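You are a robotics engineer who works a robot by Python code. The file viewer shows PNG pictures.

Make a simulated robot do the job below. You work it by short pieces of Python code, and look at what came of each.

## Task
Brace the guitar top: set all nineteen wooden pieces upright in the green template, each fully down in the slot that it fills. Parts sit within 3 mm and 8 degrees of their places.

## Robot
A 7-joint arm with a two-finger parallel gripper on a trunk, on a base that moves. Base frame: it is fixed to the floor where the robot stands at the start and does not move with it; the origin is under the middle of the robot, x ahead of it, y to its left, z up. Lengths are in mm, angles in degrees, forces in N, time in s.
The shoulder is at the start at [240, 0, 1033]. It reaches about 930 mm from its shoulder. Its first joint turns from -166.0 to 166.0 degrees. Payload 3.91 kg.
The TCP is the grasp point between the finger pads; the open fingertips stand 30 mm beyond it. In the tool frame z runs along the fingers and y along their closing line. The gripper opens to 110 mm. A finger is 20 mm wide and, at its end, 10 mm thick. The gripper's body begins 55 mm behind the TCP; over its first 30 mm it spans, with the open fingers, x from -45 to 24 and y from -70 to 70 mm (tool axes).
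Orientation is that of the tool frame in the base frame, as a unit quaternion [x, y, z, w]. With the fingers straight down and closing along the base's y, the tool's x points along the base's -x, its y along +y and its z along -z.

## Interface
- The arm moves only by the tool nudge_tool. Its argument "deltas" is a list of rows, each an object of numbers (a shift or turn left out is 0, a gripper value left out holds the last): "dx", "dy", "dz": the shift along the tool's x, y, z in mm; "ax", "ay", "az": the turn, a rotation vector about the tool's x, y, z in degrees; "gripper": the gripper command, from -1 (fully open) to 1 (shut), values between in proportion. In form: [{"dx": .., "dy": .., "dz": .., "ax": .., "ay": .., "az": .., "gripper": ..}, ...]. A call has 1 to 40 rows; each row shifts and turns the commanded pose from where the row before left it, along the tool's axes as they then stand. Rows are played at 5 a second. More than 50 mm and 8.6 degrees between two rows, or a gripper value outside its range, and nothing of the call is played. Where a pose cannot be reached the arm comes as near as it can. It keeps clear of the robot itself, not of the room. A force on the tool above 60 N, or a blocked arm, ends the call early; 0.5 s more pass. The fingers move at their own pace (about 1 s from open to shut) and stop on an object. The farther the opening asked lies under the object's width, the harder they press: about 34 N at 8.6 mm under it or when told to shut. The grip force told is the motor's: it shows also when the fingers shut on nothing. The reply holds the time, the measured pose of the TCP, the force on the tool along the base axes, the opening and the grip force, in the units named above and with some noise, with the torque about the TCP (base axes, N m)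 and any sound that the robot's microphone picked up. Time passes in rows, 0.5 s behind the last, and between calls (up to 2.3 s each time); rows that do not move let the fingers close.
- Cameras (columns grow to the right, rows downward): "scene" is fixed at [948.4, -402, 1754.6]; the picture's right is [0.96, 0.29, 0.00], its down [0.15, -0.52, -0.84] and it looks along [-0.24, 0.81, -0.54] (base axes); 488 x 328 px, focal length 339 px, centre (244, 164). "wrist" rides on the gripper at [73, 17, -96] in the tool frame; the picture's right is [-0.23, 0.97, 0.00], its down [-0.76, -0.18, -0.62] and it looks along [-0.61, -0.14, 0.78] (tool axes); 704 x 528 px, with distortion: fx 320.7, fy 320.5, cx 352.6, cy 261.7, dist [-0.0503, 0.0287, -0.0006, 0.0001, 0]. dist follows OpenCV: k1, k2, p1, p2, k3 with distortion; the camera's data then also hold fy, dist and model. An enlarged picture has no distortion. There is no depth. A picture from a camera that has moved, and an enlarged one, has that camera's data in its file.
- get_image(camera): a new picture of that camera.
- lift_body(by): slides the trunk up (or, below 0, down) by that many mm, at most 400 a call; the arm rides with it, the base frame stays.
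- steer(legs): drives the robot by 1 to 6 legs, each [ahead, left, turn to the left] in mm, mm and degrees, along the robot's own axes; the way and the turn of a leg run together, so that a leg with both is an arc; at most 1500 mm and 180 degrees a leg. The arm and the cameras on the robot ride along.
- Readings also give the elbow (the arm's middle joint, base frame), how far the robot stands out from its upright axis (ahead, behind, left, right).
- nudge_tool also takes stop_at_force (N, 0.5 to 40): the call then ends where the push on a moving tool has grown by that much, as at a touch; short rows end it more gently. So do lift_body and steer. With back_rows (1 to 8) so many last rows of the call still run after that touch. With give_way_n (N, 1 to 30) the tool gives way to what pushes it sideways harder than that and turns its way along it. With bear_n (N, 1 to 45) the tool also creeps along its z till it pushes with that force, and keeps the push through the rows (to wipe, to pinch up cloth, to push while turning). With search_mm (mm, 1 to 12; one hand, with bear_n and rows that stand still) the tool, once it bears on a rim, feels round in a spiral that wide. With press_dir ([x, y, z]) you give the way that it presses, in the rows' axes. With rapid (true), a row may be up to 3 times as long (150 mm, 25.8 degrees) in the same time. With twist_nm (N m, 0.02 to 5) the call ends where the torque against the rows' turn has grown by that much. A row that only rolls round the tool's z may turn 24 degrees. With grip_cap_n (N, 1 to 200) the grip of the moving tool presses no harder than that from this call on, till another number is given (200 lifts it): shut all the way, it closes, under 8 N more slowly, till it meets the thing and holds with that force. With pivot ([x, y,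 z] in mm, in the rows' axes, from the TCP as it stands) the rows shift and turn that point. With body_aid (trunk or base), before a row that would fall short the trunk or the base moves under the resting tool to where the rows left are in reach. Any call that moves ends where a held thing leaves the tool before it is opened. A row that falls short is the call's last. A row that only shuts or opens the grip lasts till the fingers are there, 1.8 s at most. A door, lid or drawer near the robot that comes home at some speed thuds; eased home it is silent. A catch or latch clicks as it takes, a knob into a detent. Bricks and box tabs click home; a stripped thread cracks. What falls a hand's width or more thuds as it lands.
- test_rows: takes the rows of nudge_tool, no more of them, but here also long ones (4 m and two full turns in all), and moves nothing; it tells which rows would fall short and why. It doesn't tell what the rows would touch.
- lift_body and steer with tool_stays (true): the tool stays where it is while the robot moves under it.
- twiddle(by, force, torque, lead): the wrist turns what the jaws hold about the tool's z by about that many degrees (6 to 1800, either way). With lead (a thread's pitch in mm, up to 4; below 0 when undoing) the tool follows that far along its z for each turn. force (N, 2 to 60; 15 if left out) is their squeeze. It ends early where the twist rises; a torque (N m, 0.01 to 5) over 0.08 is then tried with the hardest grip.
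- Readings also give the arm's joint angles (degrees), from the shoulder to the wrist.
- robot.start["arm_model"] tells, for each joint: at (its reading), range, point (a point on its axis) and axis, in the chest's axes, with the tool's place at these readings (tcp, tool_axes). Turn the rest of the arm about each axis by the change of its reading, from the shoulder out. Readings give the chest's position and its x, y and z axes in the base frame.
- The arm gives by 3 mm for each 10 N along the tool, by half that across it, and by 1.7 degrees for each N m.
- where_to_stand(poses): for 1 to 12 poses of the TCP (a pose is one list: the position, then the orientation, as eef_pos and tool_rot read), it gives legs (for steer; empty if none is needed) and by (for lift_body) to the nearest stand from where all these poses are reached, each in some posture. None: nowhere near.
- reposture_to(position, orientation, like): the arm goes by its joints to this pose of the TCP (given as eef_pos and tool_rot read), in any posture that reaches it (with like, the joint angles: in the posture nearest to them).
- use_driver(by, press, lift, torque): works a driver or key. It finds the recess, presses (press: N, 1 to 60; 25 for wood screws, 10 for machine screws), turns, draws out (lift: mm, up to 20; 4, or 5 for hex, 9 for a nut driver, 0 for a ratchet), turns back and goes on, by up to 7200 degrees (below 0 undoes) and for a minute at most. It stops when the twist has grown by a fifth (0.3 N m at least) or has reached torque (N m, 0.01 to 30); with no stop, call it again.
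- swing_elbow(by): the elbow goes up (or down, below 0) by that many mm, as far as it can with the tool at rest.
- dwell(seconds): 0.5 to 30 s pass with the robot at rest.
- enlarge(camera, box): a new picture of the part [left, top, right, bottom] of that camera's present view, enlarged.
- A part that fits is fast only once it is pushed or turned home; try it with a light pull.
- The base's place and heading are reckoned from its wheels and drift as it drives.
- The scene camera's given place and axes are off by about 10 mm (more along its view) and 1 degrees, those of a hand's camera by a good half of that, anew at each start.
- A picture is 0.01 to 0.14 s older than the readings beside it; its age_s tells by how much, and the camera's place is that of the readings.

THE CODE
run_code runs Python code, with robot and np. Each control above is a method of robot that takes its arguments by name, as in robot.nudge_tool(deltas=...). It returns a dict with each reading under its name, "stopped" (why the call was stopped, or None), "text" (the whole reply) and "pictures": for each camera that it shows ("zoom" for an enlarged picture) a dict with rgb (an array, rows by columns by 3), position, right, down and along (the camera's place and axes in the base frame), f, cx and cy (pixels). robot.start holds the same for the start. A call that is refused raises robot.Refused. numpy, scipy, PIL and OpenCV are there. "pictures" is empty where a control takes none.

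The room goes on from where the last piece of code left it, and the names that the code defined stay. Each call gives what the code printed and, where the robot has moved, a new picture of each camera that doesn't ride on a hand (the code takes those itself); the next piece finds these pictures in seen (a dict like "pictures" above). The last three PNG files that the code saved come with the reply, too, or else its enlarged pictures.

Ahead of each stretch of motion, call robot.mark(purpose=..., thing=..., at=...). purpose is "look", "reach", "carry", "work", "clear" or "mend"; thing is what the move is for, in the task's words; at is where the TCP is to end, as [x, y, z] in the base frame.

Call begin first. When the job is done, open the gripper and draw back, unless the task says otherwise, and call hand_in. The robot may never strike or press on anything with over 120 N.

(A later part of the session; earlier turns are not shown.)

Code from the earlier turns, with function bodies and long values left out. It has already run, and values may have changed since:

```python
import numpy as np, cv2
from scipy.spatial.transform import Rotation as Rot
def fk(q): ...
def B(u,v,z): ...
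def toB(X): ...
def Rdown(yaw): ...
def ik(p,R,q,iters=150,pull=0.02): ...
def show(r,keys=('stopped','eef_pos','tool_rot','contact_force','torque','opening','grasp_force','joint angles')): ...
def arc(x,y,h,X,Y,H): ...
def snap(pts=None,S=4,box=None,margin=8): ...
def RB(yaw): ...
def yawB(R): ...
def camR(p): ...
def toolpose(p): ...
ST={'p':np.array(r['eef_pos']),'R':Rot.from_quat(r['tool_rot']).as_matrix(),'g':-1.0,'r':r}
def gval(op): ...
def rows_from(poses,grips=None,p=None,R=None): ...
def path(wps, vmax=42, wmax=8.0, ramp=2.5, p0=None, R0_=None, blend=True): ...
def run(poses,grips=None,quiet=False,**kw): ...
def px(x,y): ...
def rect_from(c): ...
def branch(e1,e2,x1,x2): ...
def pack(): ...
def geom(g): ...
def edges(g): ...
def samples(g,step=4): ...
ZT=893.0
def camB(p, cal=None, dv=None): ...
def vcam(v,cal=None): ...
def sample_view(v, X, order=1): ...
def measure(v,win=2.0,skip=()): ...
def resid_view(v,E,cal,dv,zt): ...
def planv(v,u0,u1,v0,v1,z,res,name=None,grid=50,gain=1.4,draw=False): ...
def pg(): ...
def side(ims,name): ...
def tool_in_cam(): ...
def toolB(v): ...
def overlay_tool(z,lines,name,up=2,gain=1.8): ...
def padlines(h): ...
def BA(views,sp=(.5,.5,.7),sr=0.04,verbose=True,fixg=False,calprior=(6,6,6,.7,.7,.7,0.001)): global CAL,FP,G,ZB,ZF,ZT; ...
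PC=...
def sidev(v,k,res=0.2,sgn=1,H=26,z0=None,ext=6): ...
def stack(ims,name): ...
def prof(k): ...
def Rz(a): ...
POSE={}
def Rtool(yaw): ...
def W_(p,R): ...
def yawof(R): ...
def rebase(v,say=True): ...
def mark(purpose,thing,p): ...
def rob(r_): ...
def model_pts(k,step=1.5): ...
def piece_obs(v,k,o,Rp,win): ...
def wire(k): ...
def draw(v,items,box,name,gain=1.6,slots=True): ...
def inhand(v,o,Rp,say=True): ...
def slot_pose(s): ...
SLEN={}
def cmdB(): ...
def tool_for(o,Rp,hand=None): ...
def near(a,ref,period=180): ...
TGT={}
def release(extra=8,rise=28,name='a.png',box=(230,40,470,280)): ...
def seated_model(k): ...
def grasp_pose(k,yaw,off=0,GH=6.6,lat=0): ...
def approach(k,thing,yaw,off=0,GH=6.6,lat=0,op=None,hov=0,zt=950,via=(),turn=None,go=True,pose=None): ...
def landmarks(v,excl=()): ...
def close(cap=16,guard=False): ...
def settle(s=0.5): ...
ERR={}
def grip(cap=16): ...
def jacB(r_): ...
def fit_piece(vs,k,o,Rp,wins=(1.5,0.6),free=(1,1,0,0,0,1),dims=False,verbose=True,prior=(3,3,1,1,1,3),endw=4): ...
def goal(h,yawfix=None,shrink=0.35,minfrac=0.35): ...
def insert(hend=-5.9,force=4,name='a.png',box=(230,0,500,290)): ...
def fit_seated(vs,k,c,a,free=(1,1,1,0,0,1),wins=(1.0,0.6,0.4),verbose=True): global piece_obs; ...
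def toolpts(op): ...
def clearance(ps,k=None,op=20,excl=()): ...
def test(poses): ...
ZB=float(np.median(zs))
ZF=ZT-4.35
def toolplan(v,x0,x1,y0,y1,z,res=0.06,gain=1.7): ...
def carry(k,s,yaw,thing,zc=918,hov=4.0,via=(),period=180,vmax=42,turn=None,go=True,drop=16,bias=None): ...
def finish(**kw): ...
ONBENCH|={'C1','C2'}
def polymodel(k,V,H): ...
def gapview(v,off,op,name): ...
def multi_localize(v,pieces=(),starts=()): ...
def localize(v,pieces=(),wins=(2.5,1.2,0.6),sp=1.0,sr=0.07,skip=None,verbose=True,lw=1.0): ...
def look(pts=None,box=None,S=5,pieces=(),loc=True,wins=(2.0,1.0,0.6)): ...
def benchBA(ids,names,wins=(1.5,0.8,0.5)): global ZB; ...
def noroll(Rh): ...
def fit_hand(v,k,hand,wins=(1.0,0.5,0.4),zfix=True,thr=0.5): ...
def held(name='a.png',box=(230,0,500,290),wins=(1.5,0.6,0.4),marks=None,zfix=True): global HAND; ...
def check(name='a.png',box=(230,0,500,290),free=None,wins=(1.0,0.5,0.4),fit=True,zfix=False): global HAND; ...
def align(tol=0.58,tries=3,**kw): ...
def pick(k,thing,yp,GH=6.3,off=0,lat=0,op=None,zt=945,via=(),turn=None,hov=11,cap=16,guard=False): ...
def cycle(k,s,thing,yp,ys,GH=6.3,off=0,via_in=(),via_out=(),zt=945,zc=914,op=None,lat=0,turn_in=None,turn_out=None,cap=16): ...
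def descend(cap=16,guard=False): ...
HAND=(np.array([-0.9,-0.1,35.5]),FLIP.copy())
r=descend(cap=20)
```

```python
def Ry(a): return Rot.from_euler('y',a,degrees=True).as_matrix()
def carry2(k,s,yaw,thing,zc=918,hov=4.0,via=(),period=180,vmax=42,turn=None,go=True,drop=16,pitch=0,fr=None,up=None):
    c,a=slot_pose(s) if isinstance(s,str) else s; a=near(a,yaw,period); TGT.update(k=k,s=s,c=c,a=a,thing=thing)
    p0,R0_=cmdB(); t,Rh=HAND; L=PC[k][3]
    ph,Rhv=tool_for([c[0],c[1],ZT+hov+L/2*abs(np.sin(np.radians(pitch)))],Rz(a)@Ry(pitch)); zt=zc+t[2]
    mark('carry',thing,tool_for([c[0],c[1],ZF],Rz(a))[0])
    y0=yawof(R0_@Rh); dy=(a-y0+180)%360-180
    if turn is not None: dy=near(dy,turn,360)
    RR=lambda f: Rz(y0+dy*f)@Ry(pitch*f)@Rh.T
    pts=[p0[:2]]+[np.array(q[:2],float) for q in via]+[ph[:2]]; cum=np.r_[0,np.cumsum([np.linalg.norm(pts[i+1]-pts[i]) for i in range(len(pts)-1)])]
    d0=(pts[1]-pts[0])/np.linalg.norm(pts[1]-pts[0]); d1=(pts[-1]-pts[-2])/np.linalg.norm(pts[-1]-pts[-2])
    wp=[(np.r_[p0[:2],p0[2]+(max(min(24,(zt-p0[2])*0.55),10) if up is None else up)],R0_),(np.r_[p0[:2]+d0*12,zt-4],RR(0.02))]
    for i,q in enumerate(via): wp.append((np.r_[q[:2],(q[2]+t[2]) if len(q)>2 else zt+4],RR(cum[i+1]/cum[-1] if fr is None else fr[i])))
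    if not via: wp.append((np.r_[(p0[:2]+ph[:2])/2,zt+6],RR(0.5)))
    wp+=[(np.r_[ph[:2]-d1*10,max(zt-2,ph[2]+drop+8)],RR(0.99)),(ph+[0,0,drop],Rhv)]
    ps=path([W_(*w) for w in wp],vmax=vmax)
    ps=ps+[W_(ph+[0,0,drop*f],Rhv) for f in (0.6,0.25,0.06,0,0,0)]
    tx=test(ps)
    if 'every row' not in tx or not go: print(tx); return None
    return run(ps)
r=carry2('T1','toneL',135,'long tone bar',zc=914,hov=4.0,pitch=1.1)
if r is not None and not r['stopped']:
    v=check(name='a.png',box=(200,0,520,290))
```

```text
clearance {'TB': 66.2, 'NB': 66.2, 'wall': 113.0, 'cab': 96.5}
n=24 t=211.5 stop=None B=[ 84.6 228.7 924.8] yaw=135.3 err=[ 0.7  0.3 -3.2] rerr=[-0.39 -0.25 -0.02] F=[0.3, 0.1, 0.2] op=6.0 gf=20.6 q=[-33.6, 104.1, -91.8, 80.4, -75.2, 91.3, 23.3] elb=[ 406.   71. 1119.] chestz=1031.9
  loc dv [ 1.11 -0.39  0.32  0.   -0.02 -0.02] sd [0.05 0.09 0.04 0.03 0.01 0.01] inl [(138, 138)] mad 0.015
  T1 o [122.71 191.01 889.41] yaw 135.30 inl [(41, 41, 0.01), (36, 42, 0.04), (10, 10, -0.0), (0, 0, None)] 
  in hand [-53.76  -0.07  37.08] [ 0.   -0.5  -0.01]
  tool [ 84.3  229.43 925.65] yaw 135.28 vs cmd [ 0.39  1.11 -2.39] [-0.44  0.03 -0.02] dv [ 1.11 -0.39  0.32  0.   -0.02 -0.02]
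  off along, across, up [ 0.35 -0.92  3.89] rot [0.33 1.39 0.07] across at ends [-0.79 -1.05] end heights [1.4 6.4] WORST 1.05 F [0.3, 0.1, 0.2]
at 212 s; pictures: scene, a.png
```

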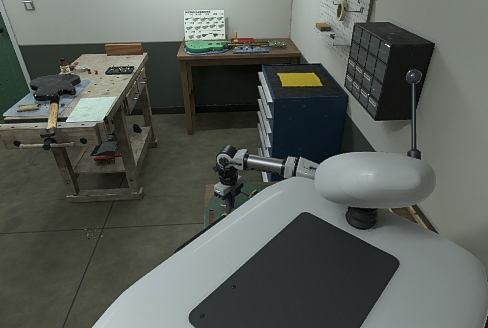

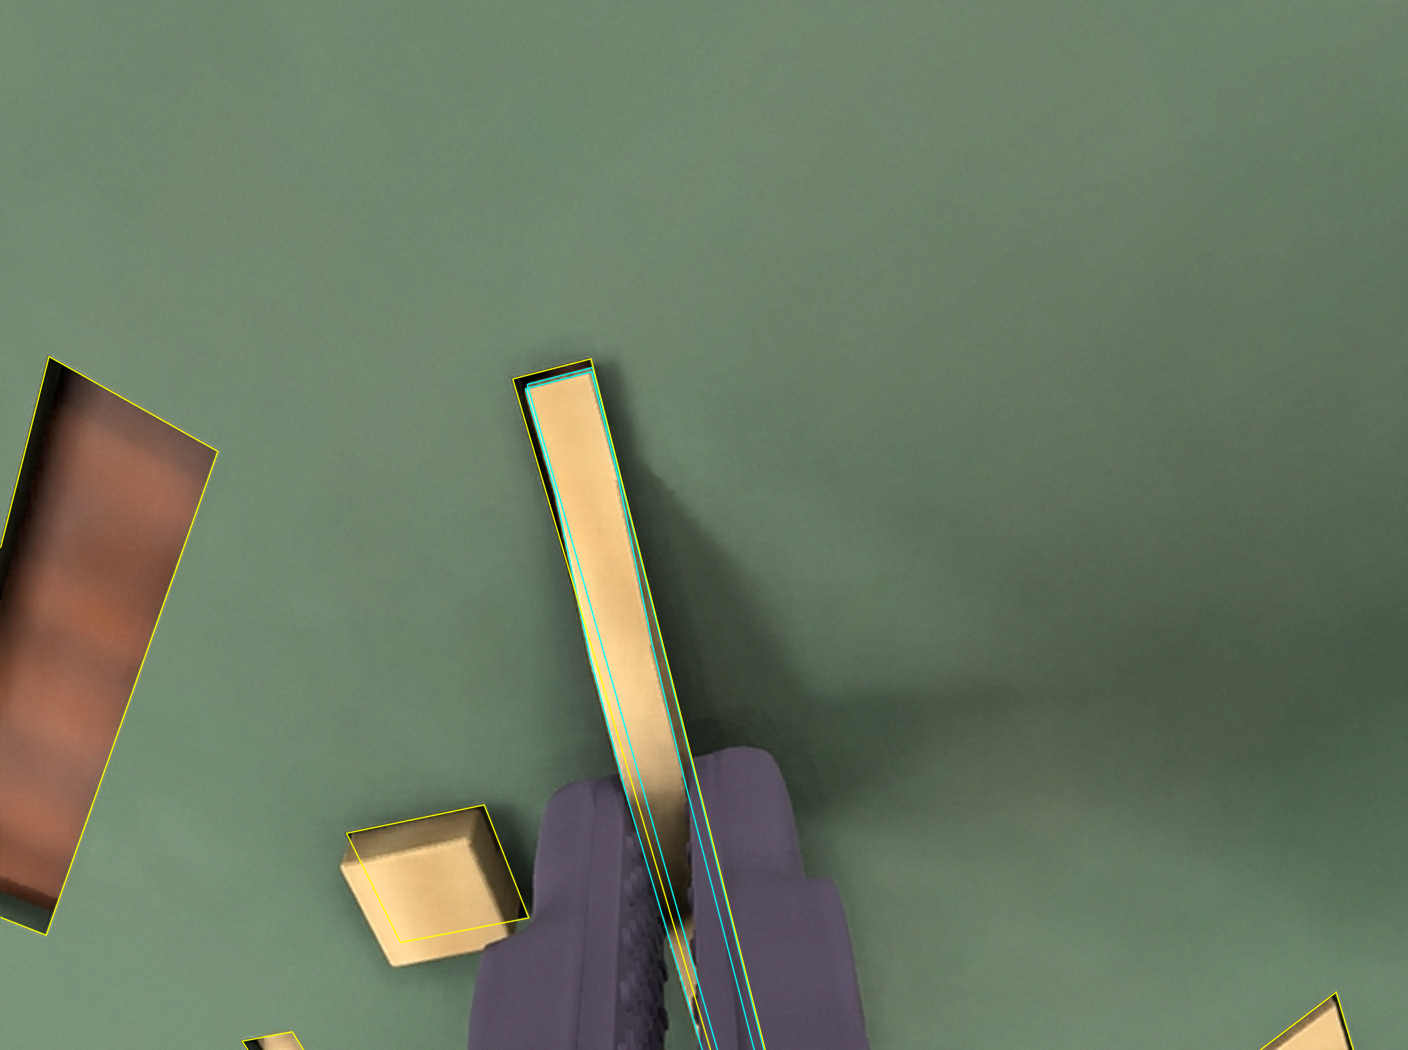

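```python
h0=ERR['e'][2]; g=W_(*goal(h0-0.2,yawfix=False)); run([g,g,g]); v=check(name='a.png',box=(200,0,520,290))
```

```text
n=3 t=212.2 stop=None B=[ 84.8 228.1 924.4] yaw=135.3 err=[ 0.8 -0.8 -1.1] rerr=[ 0.03 -0.13  0.01] F=[-0.7, 0.2, -0.6] op=6.0 gf=20.9 q=[-33.5, 104.1, -91.8, 80.6, -75.2, 91.3, 23.4] elb=[ 406.   71. 1119.] chestz=1031.9
  loc dv [ 0.89 -0.98  0.34 -0.   -0.05 -0.02] sd [0.05 0.08 0.03 0.03 0.01 0.01] inl [(144, 144)] mad 0.015
  T1 o [122.64 190.01 889.44] yaw 135.28 inl [(41, 41, 0.02), (36, 42, 0.04), (10, 10, 0.0), (0, 0, None)] 
  in hand [-53.76  -0.07  37.08] [-0.   -0.5  -0.01]
  tool [ 84.24 228.44 925.68] yaw 135.27 vs cmd [ 0.2  -0.41  0.22] [-0.   -0.   -0.01] dv [ 0.89 -0.98  0.34 -0.   -0.05 -0.02]
  off along, across, up [-0.31 -0.16  3.92] rot [0.33 1.39 0.05] across at ends [-0.06 -0.26] end heights [1.4 6.5] WORST 0.31 F [-0.7, 0.2, -0.6]
at 212 s; pictures: scene, a.png
```

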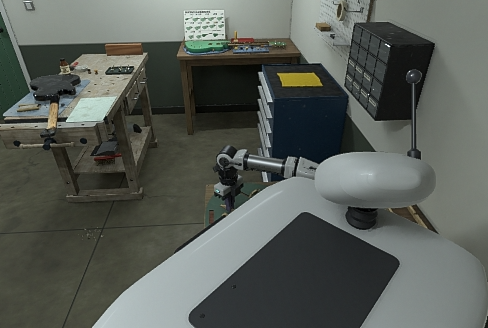

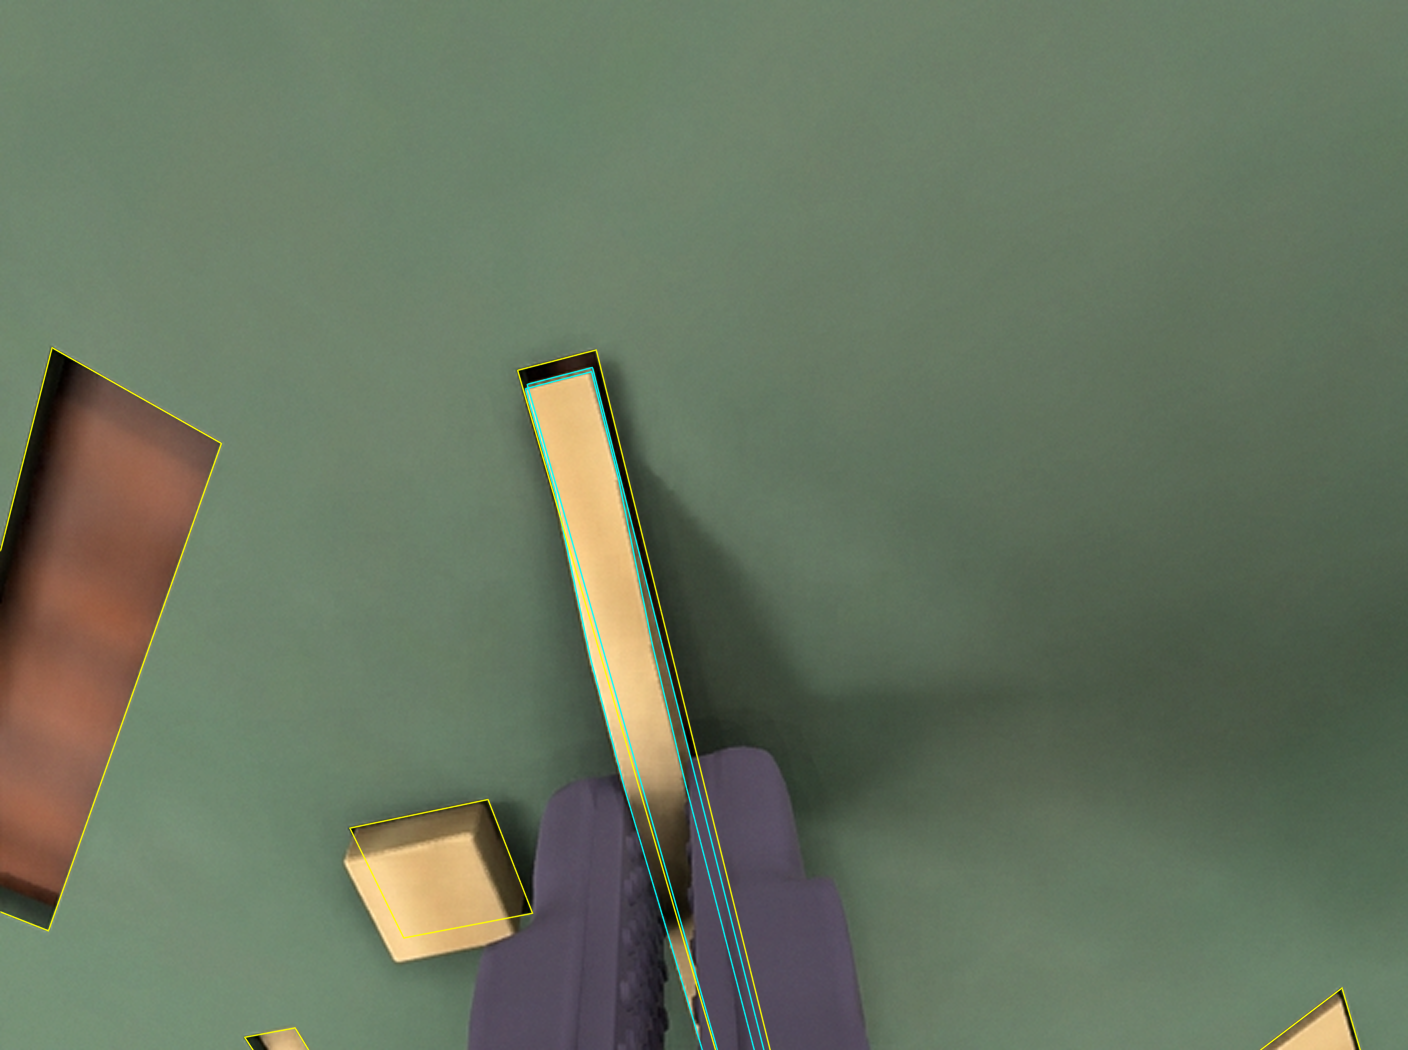

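```python
def pose_h(hn,hf,corr=0.35,dyaw=0):
    p,R=cmdB(); t,Rh=HAND; L=PC[TGT['k']][3]; o=p+R@t; Rp=R@Rh
    th0=np.degrees(np.arcsin(-Rp[2,0])); th=np.degrees(np.arcsin((hf-hn)/L))
    ax=Rz(yawof(Rp))[:,1]; Rn=Rz(dyaw)@Rot.from_rotvec(ax*np.radians(th-th0)).as_matrix()@R
    xy=o[:2]+(TGT['c']-o[:2])*corr
    return np.r_[xy,ZT+(hn+hf)/2]-Rn@t,Rn
def insert2(seq,force=4,name='a.png',box=(200,0,520,290),fit=False,corr=0.35):
    r=run([W_(*pose_h(*s,corr=corr)) for s in seq],stop_at_force=force)
    keep=(ST['p'].copy(),ST['R'].copy()); print('  torque',r.get('contact_torque',{k:r[k] for k in r if 'orq' in k}))
    v=check(name,box,fit=fit)
    if not r['stopped']: ST['p'],ST['R']=keep
    return v
v=insert2([(0,5.1),(-1.6,3.5),(-3.1,1.7),(-3.9,-0.2),(-4.3,-2.1),(-4.7,-3.7),(-5.1,-4.9)],fit=True)
```

```text
n=7 t=213.9 stop=None B=[ 84.  226.9 919.1] yaw=135.3 err=[-0.8 -1.   1.1] rerr=[ 0.42 -0.25  0.01] F=[0.6, -0.2, 0.9] op=6.0 gf=20.3 q=[-32.7, 103.8, -92.1, 82.4, -76.4, 89.5, 24.3] elb=[ 414.   68. 1116.] chestz=1032.0
  torque {'torque': [0.04, 0.06, 0.02]}
  loc dv [ 1.01 -0.62 -0.35  0.05  0.01 -0.01] sd [0.05 0.07 0.03 0.02 0.01 0.01] inl [(140, 142)] mad 0.015
  T1 o [122.65 189.77 881.2 ] yaw 135.34 inl [(40, 40, -0.01), (29, 42, -0.21), (10, 10, 0.0), (0, 0, None)] 
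  in hand [-54.23  -0.04  37.07] [ 0.   -0.5  -0.07]
  tool [ 84.3  227.71 918.68] yaw 135.27 vs cmd [-0.43 -0.17  0.67] [ 0.31 -0.32 -0.  ] dv [ 1.01 -0.62 -0.35  0.05  0.01 -0.01]
  off along, across, up [-0.49 -0.   -4.32] rot [-0.11  0.07  0.11] across at ends [ 0.2  -0.21] end heights [-4.4 -4.2] WORST 0.49 F [0.6, -0.2, 0.9]
at 214 s; pictures: scene, a.png
```

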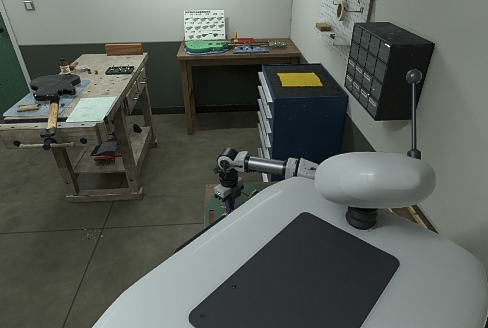

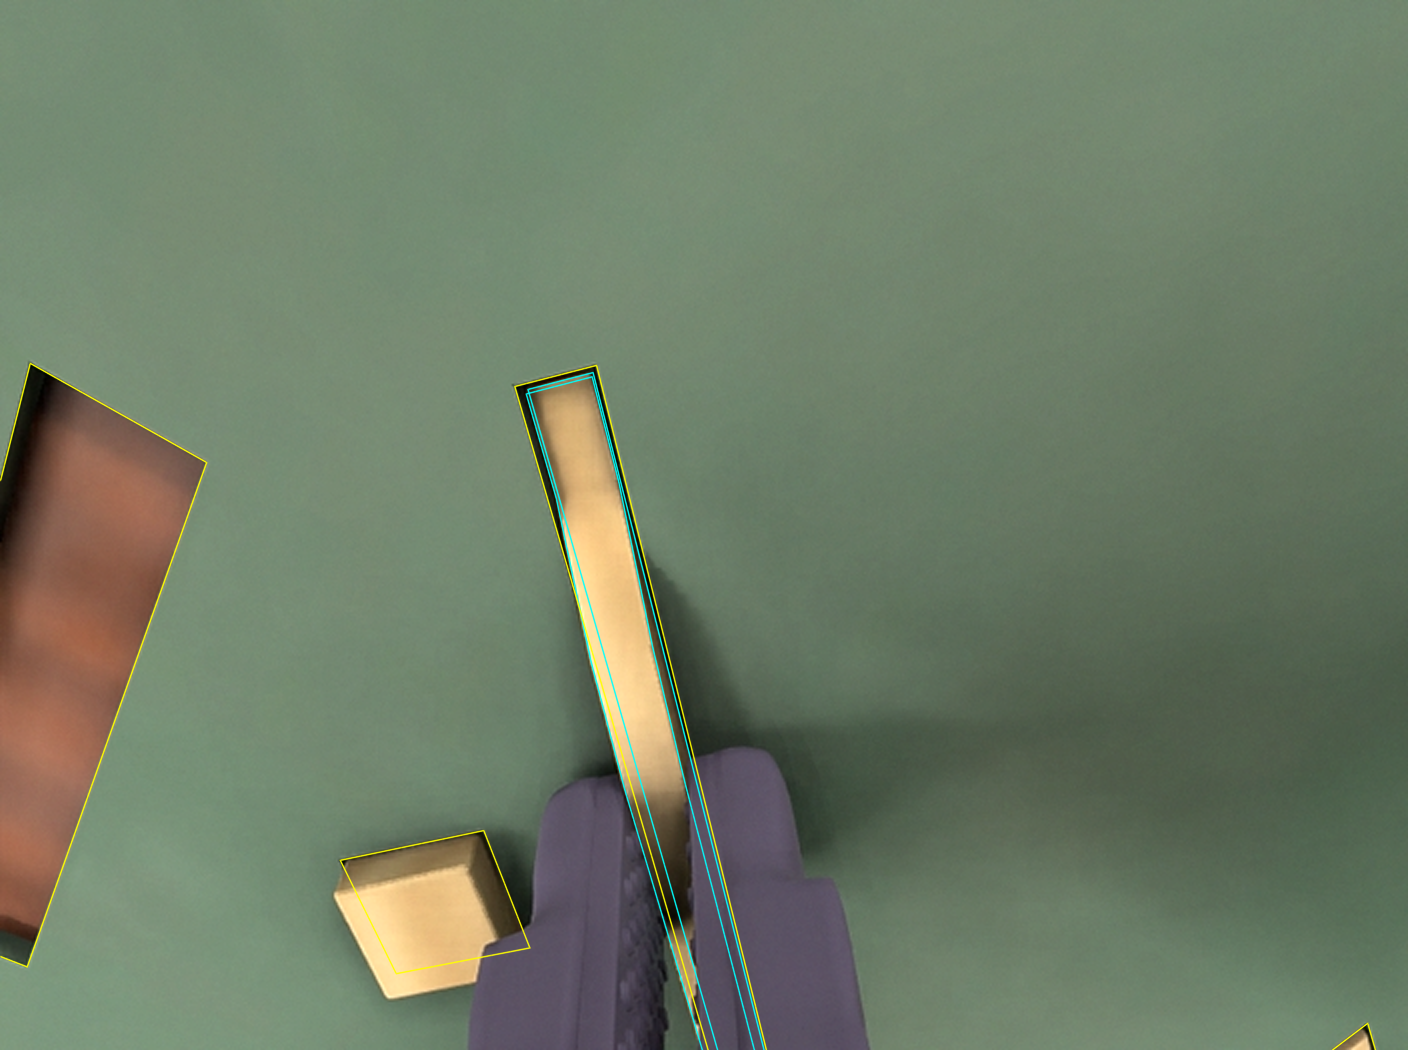

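```python
v=release(extra=7,name='a.png',box=(150,0,600,345))
r=approach('TR','transverse brace',90,off=42,GH=9.2,op=24,zt=947,hov=13)
if r is not None and not r['stopped']:
    settle(); v=look(pieces=sorted(ONBENCH),wins=(2.5,1.2,0.6)); rebase(v)
    draw(v,[(k,*POSE[k]) for k in sorted(ONBENCH)],(150,0,704,380),'b.png',slots=False)
    print(grasp_pose('TR',90,42,9.2)[0])
```

```text
n=5 t=215.7 stop=None B=[ 83.3 228.1 945.1] yaw=135.3 err=[-1.4  0.2 -0.9] rerr=[ 0.31 -0.23  0.01] F=[0.1, -0.2, -0.5] op=14.1 gf=0.0 q=[-32.9, 105.8, -90.4, 81.1, -74.7, 91.7, 23.6] elb=[ 410.   64. 1129.] chestz=1031.9
  loc dv [ 0.01 -0.27  0.24  0.02  0.01 -0.07] sd [0.03 0.06 0.04 0.01 0.01 0.01] inl [(195, 195)] mad 0.012
  tool [ 84.48 228.05 946.51] yaw 135.28 vs cmd [-0.26  0.17  0.5 ] [ 0.33 -0.26  0.01] dv [ 0.01 -0.27  0.24  0.02  0.01 -0.07]
  T1 o [122.01 189.58 875.96] yaw 135.26 inl [(83, 83, -0.01), (23, 25, -0.06), (0, 0, None), (0, 0, None)] 
  seated T1 : along, across, above floor [-0.16  0.59 -5.22] rot [0.   0.   0.04]
  clearance {'TB': 106.4, 'NB': 83.1, 'wall': 138.7, 'cab': 160.3}
n=17 t=219.6 stop=None B=[644.  151.4 911.9] yaw=89.8 err=[-1.1 -0.3 -0.6] rerr=[-0.29 -0.22 -0.39] F=[0.2, -0.7, 0.4] op=23.8 gf=0.0 q=[37.7, 101.5, -87.2, 99.2, -78.1, 91.2, 16.7] elb=[ 713. -205. 1103.] chestz=1031.5
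  loc dv [ 0.27  0.54 -0.35  0.01 -0.09 -0.07] sd [0.17 0.17 0.11 0.04 0.02 0.03] inl [(28, 28), (225, 226), (230, 250), (355, 356)] mad 0.057
  tool [643.86 152.29 912.34] yaw 89.89 vs cmd [-1.26  0.57 -0.12] [-0.29  0.07 -0.32] dv [ 0.27  0.54 -0.35  0.01 -0.09 -0.07]
[645.12 151.72 899.46]
at 220 s; pictures: scene, a.png, b.png
```

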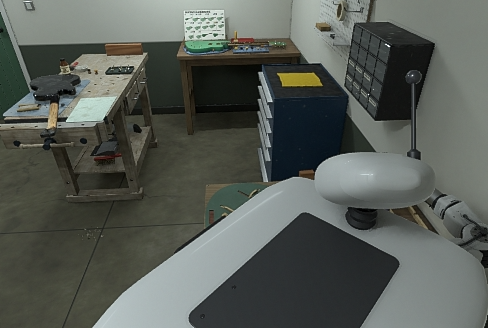

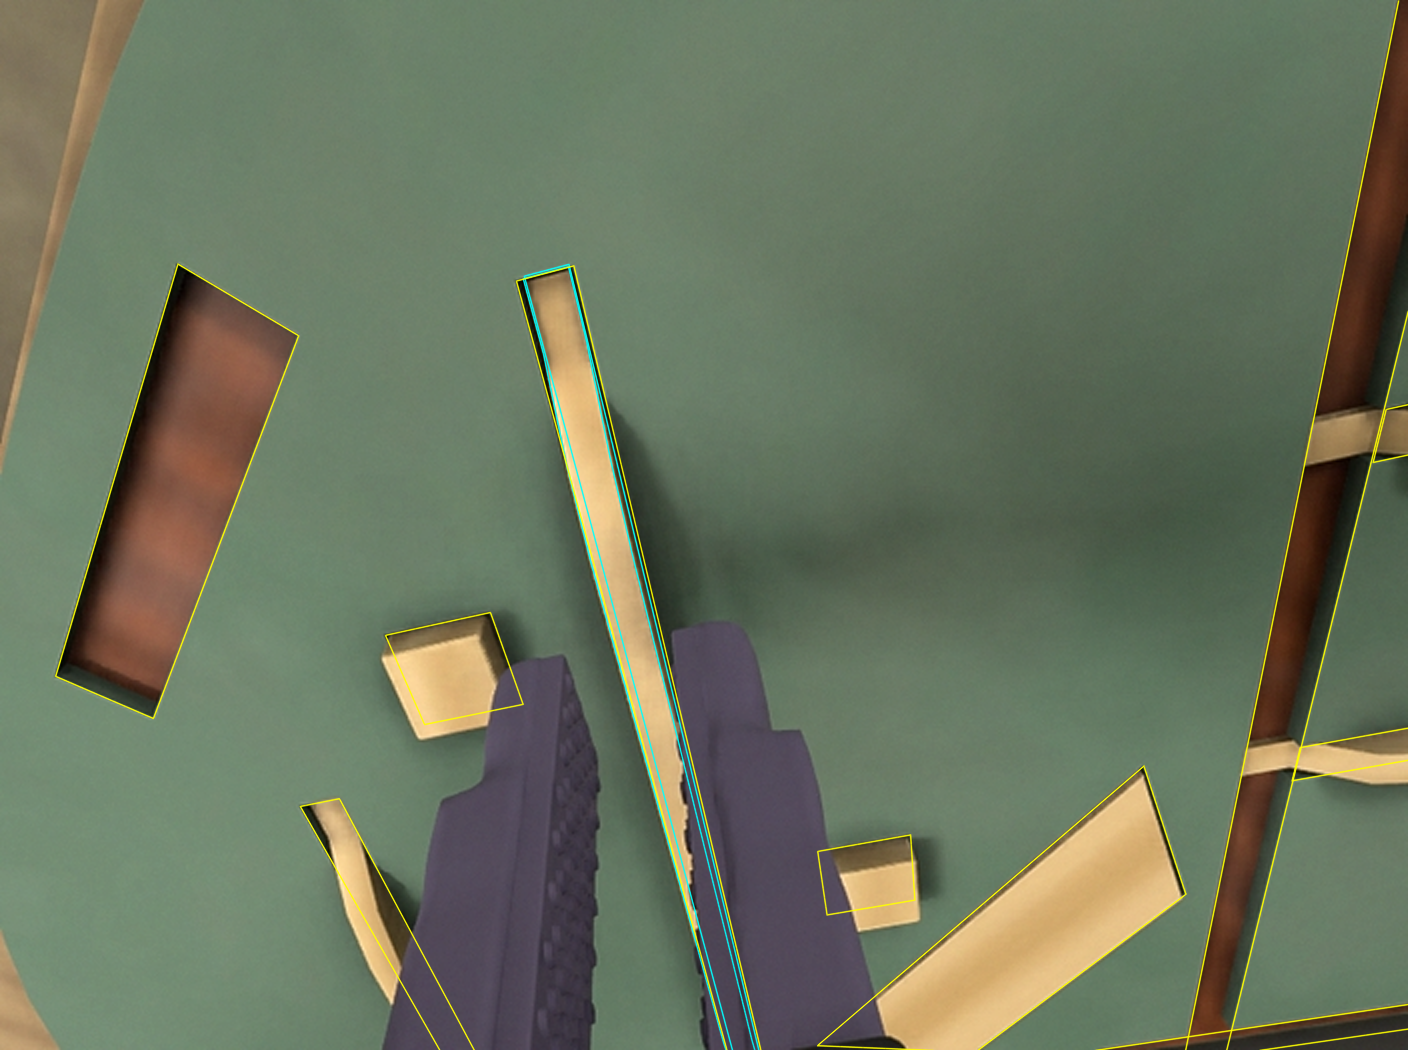

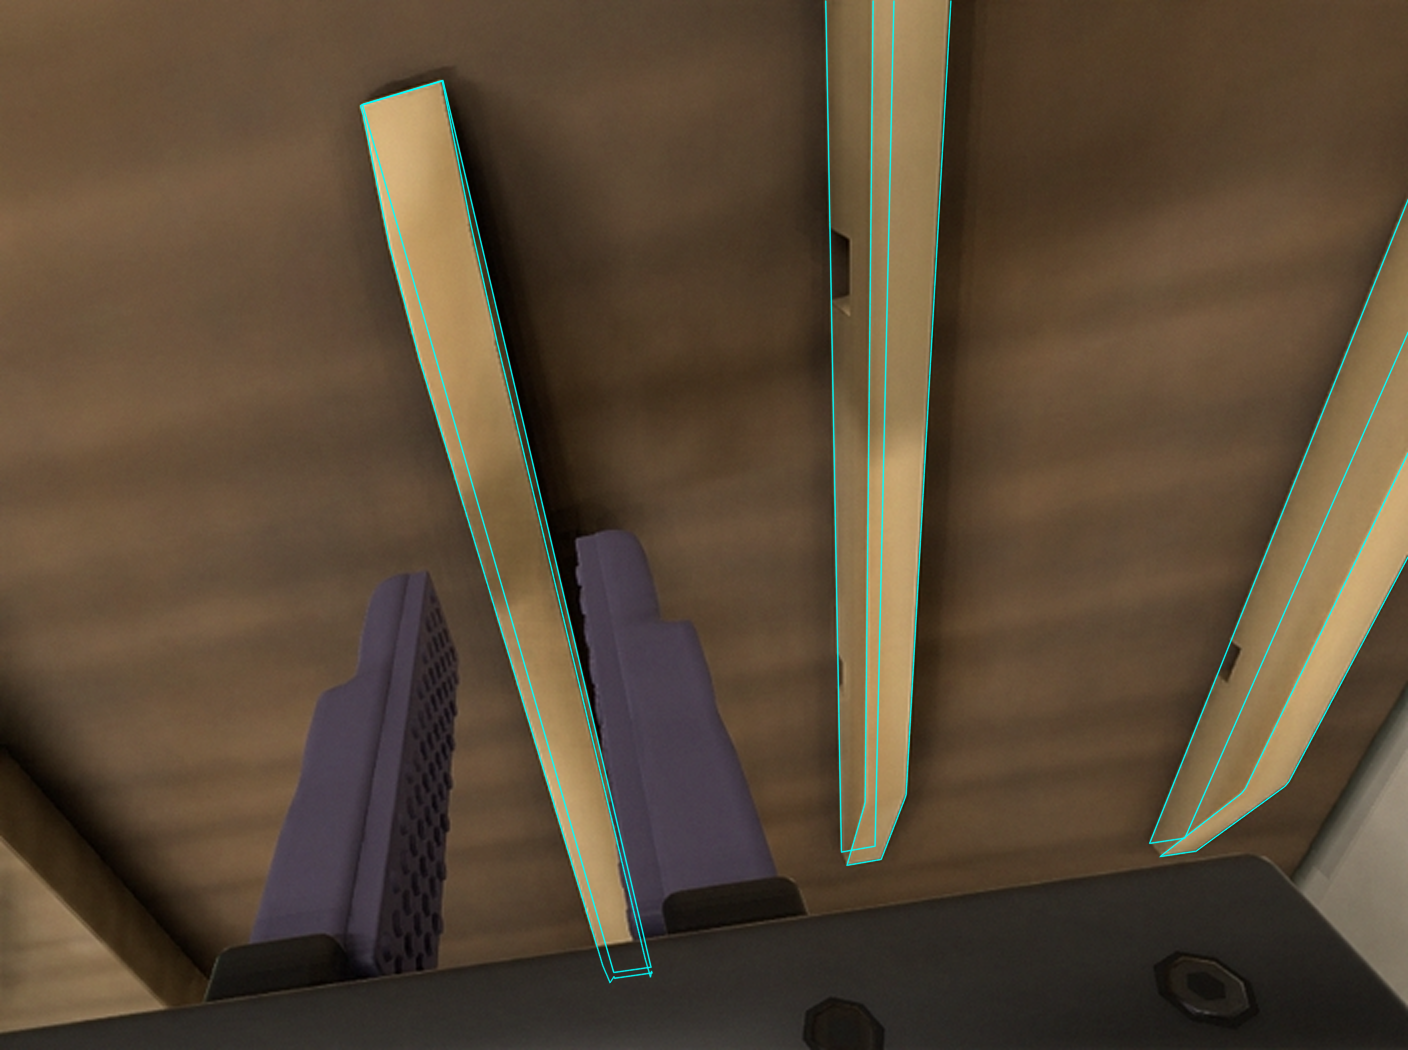

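```python
r=descend(cap=22)
v=held('a.png',box=(200,0,520,290))
print(HAND[0], 'GH at TCP',toolB(v)[0][2]-ZB-30)
```

```text
n=5 t=221.8 stop=None B=[644.7 150.8 899. ] yaw=89.9 err=[-0.  -1.1 -0.6] rerr=[ 0.01 -0.18  0.02] F=[0.3, -1.4, 0.5] op=11.0 gf=21.5 q=[37.8, 100.6, -88.2, 99.6, -79.2, 90.2, 16.8] elb=[ 717. -205. 1100.] chestz=1031.5
  loc dv [ 0.69  0.94  0.57  0.01 -0.02  0.01] sd [0.32 0.44 0.2  0.07 0.05 0.07] inl [(3, 3), (142, 158), (352, 354)] mad 0.084
  tool [645.36 151.04 899.47] yaw 89.91 vs cmd [ 0.6  -0.84 -0.14] [ 0.14 -0.03  0.01] dv [ 0.69  0.94  0.57  0.01 -0.02  0.01]
  by survey: in hand [-41.22   0.01  39.32]
  side offset says depth -0.50
  TR o [645.29 109.3  860.26] yaw 90.04 inl [(78, 79, 0.0), (52, 79, 0.06), (10, 10, 0.0), (0, 0, None)] 
  in hand [-41.64   0.02  39.32] [-0.    0.15 -0.14]
[-41.64   0.02  39.32] GH at TCP 9.209697611099841
at 222 s; pictures: scene, a.png
```

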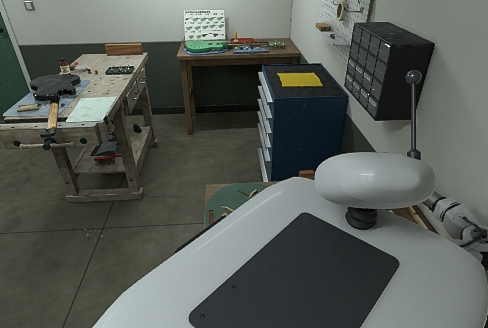

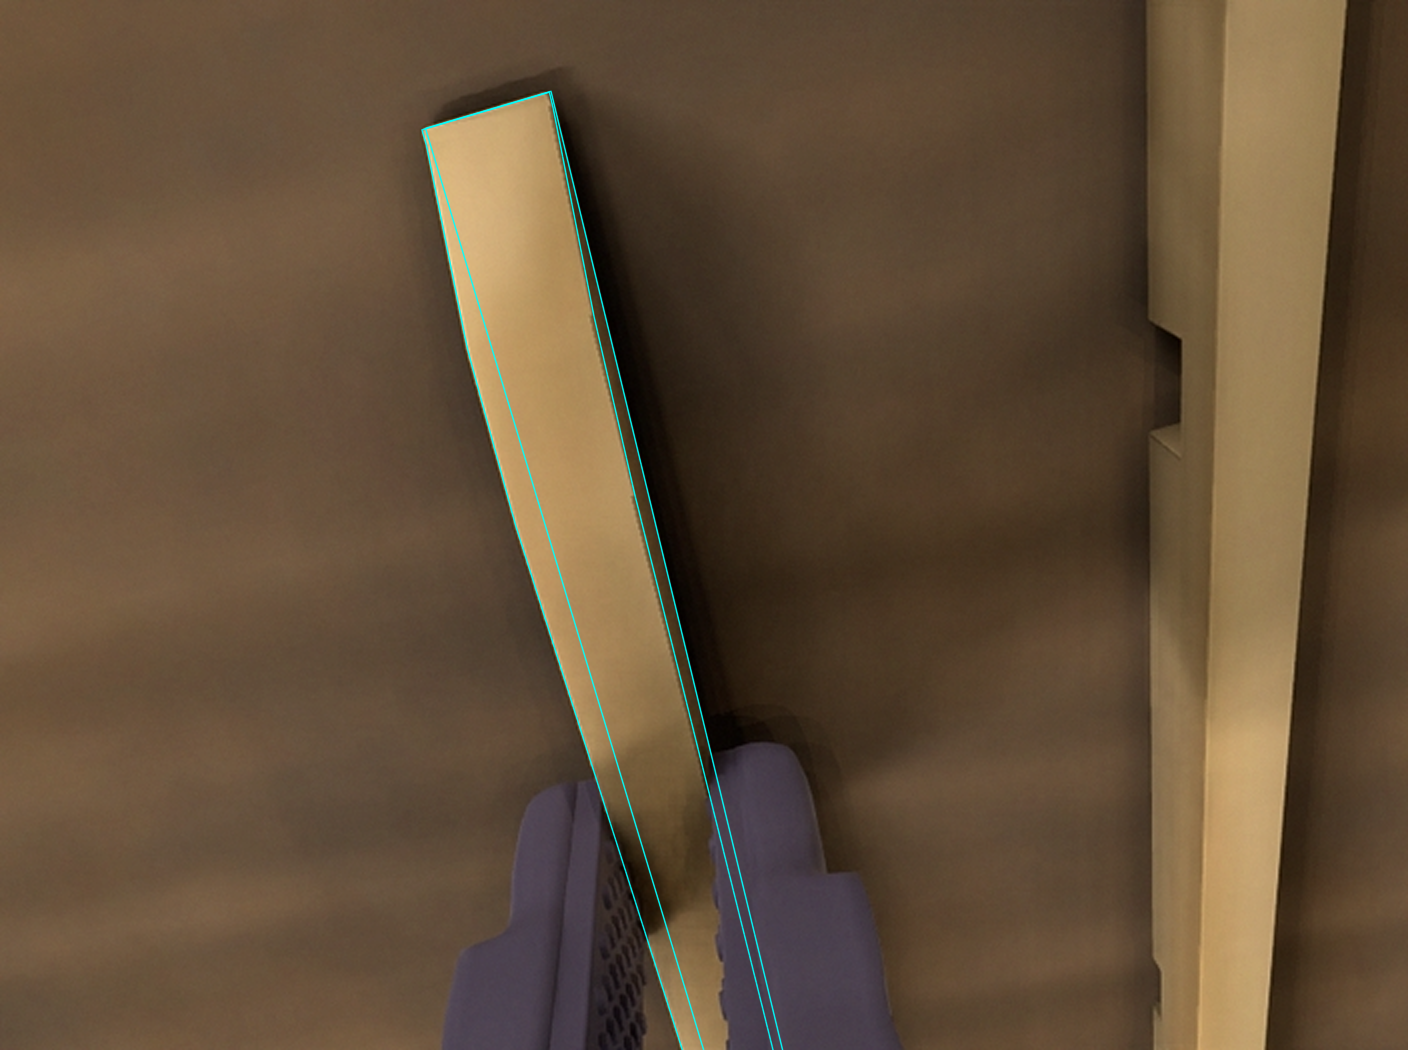

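```python
r=carry2('TR','trans',90,'transverse brace',zc=912,hov=4.5,pitch=1.0)
if r is not None and not r['stopped']:
    v=check(name='a.png',box=(200,0,520,290))
```

```text
clearance {'TB': 92.5, 'NB': 37.0, 'wall': 138.5, 'cab': 142.3}
n=16 t=225.1 stop=None B=[427.5 241.8 929.1] yaw=90.3 err=[-0.7 -2.2 -1.4] rerr=[-0.14 -0.14  0.23] F=[0.7, 0.1, -0.9] op=11.0 gf=21.5 q=[9.6, 105.7, -89.3, 94.4, -73.5, 90.5, 39.2] elb=[ 631.  -50. 1130.] chestz=1031.5
  loc dv [-0.71 -1.54 -1.9  -0.03 -0.    0.02] sd [0.05 0.06 0.05 0.02 0.01 0.01] inl [(218, 219)] mad 0.005
  TR o [428.91 200.08 891.57] yaw 90.45 inl [(79, 80, 0.01), (52, 78, 0.08), (10, 10, -0.0), (0, 0, None)] 
  in hand [-41.64   0.01  39.32] [ 0.    0.15 -0.12]
  tool [428.66 242.6  929.94] yaw 90.34 vs cmd [ 0.49 -1.45 -0.56] [-0.14  0.01  0.24] dv [-0.71 -1.54 -1.9  -0.03 -0.    0.02]
  off along, across, up [-1.54 -0.65  6.05] rot [0.01 1.14 0.22] across at ends [-0.21 -1.09] end heights [3.8 8.3] WORST 1.57 F [0.7, 0.1, -0.9]
at 225 s; pictures: scene, a.png
```

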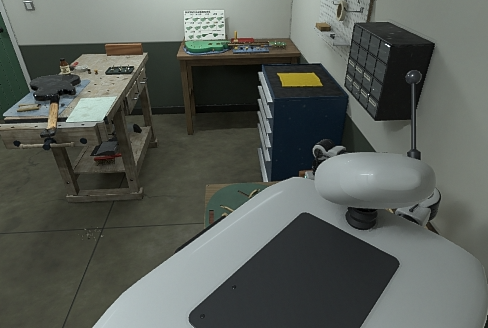

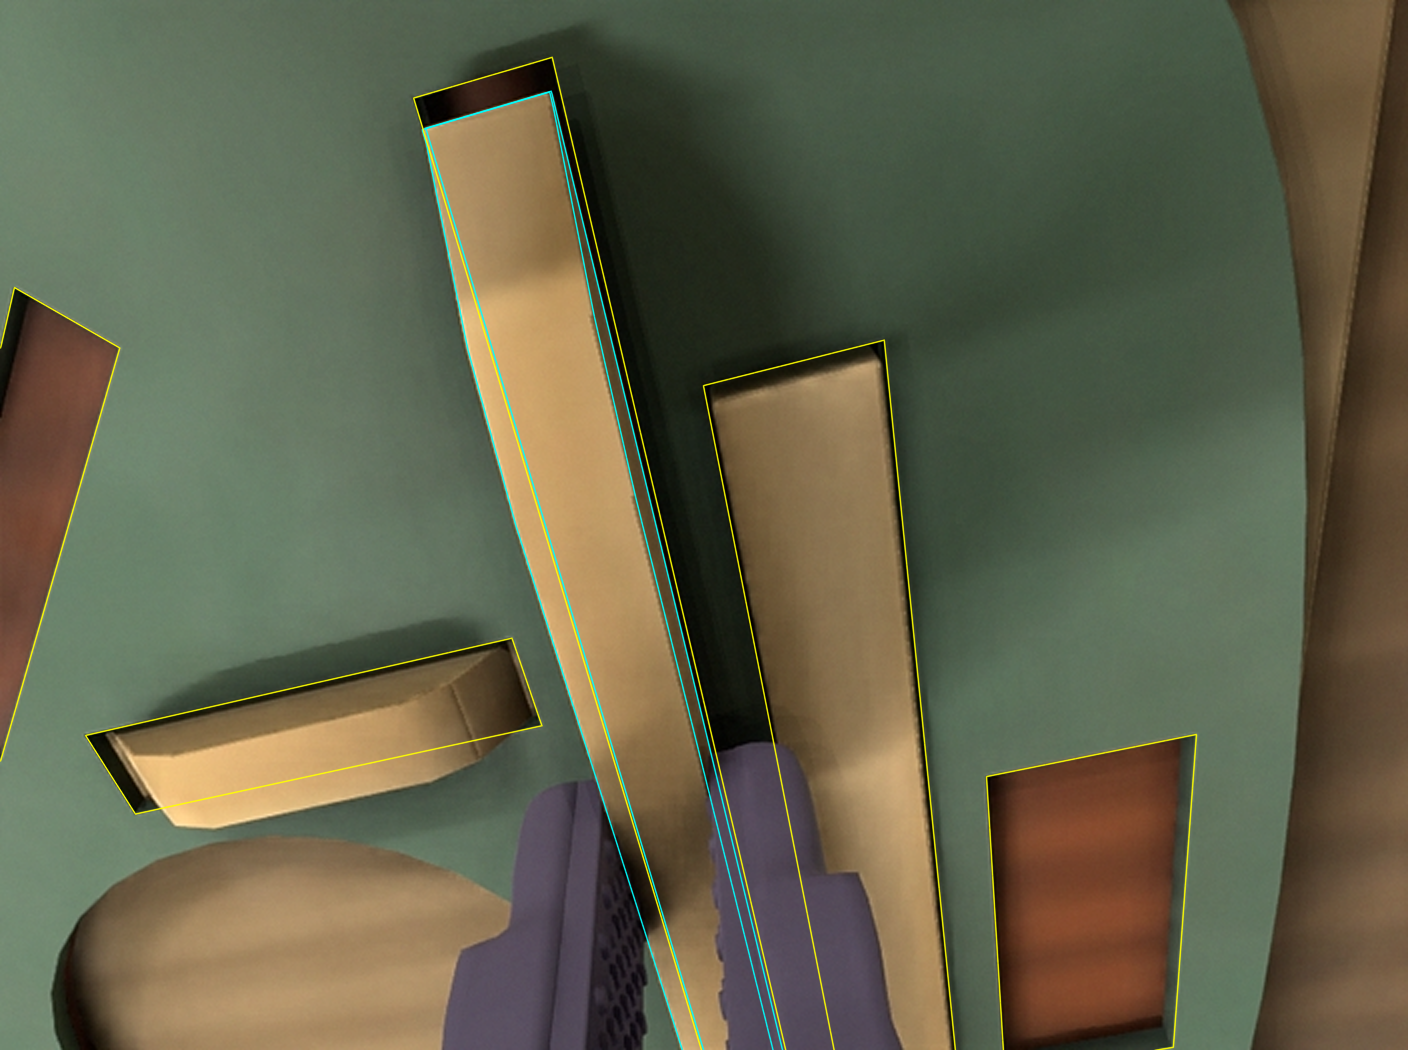

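```python
h0=ERR['e'][2]; g=W_(*goal(h0-2.0,yawfix=False)); run([W_(*goal(h0-1.2,yawfix=False)),g,g,g]); v=check(name='a.png',box=(200,0,520,290))
```

```text
n=4 t=226.0 stop=None B=[426.7 242.5 926.6] yaw=90.3 err=[-1.4 -1.3 -1.3] rerr=[-0.01 -0.1  -0.01] F=[0.3, 0.2, -0.4] op=11.0 gf=20.9 q=[9.3, 105.5, -89.5, 94.3, -73.7, 90.4, 39.3] elb=[ 629.  -53. 1128.] chestz=1031.5
  loc dv [-0.67 -0.85 -1.26 -0.09 -0.   -0.06] sd [0.05 0.05 0.05 0.02 0.01 0.01] inl [(214, 215)] mad 0.006
  TR o [428.05 201.28 889.47] yaw 90.45 inl [(79, 79, 0.01), (52, 78, 0.08), (10, 10, 0.0), (0, 0, None)] 
  in hand [-41.64   0.01  39.32] [ 0.    0.15 -0.11]
  tool [427.8  243.77 927.86] yaw 90.34 vs cmd [-0.35 -0.05 -0.09] [ 0.02 -0.   -0.  ] dv [-0.67 -0.85 -1.26 -0.09 -0.   -0.06]
  off along, across, up [-0.35  0.21  3.94] rot [0.01 1.11 0.22] across at ends [ 0.65 -0.22] end heights [1.7 6.2] WORST 0.65 F [0.3, 0.2, -0.4]
at 226 s; pictures: scene, a.png
```

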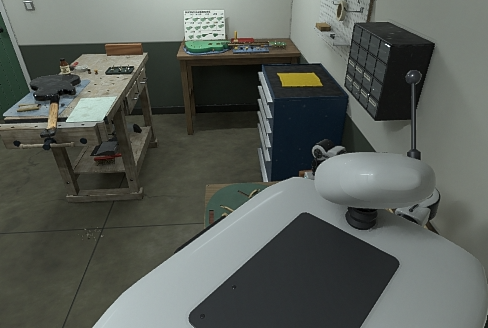

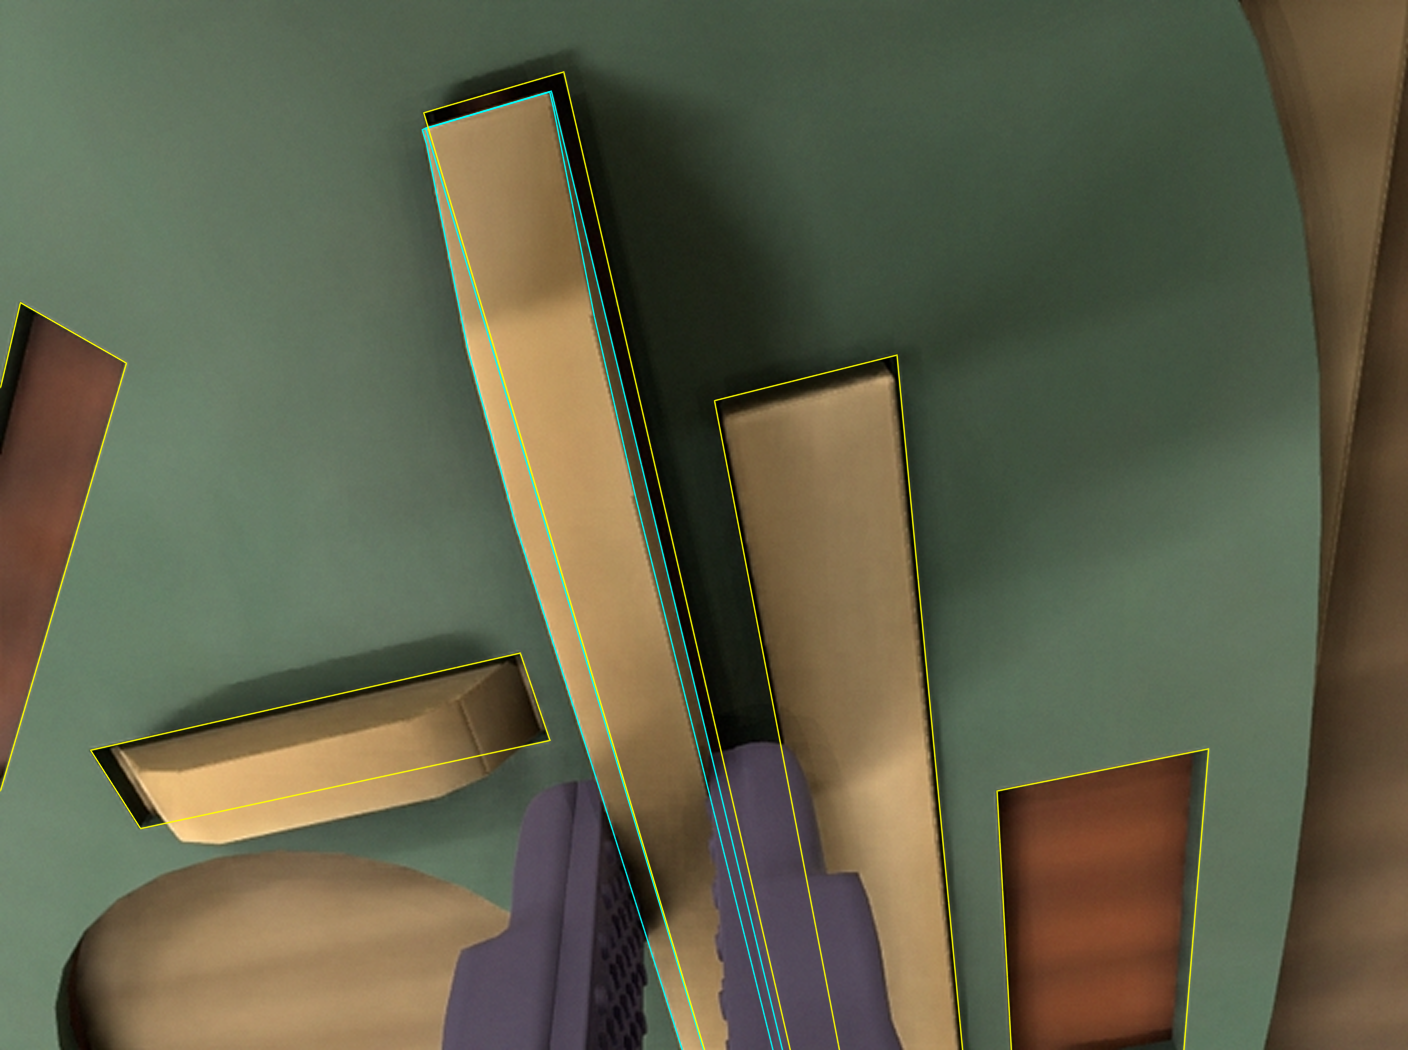

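```python
g=W_(*pose_h(0.9,5.4,corr=0.7)); run([g,g]); v=check(name='a.png',box=(200,0,520,290))
```

```text
n=2 t=226.5 stop=None B=[428.3 243.2 927.1] yaw=90.3 err=[ 0.3 -0.8  0. ] rerr=[-0.12 -0.04 -0.01] F=[0.6, 0.4, -0.5] op=11.0 gf=21.7 q=[9.4, 105.4, -89.6, 94.3, -73.8, 90.3, 39.2] elb=[ 629.  -54. 1126.] chestz=1031.5
  loc dv [-0.37 -0.3   0.22  0.08  0.    0.01] sd [0.04 0.05 0.05 0.02 0.01 0.01] inl [(212, 212)] mad 0.007
  TR o [429.   201.22 888.48] yaw 90.45 inl [(79, 80, 0.01), (52, 78, 0.07), (10, 10, 0.0), (0, 0, None)] 
  in hand [-41.64   0.01  39.32] [-0.    0.15 -0.11]
  tool [428.75 243.72 926.86] yaw 90.34 vs cmd [ 0.81 -0.3  -0.2 ] [-0.01  0.    0.  ] dv [-0.37 -0.3   0.22  0.08  0.    0.01]
  off along, across, up [-0.41 -0.74  2.96] rot [0.01 1.13 0.22] across at ends [-0.3  -1.18] end heights [0.7 5.2] WORST 1.18 F [0.6, 0.4, -0.5]
at 227 s; pictures: scene, a.png
```

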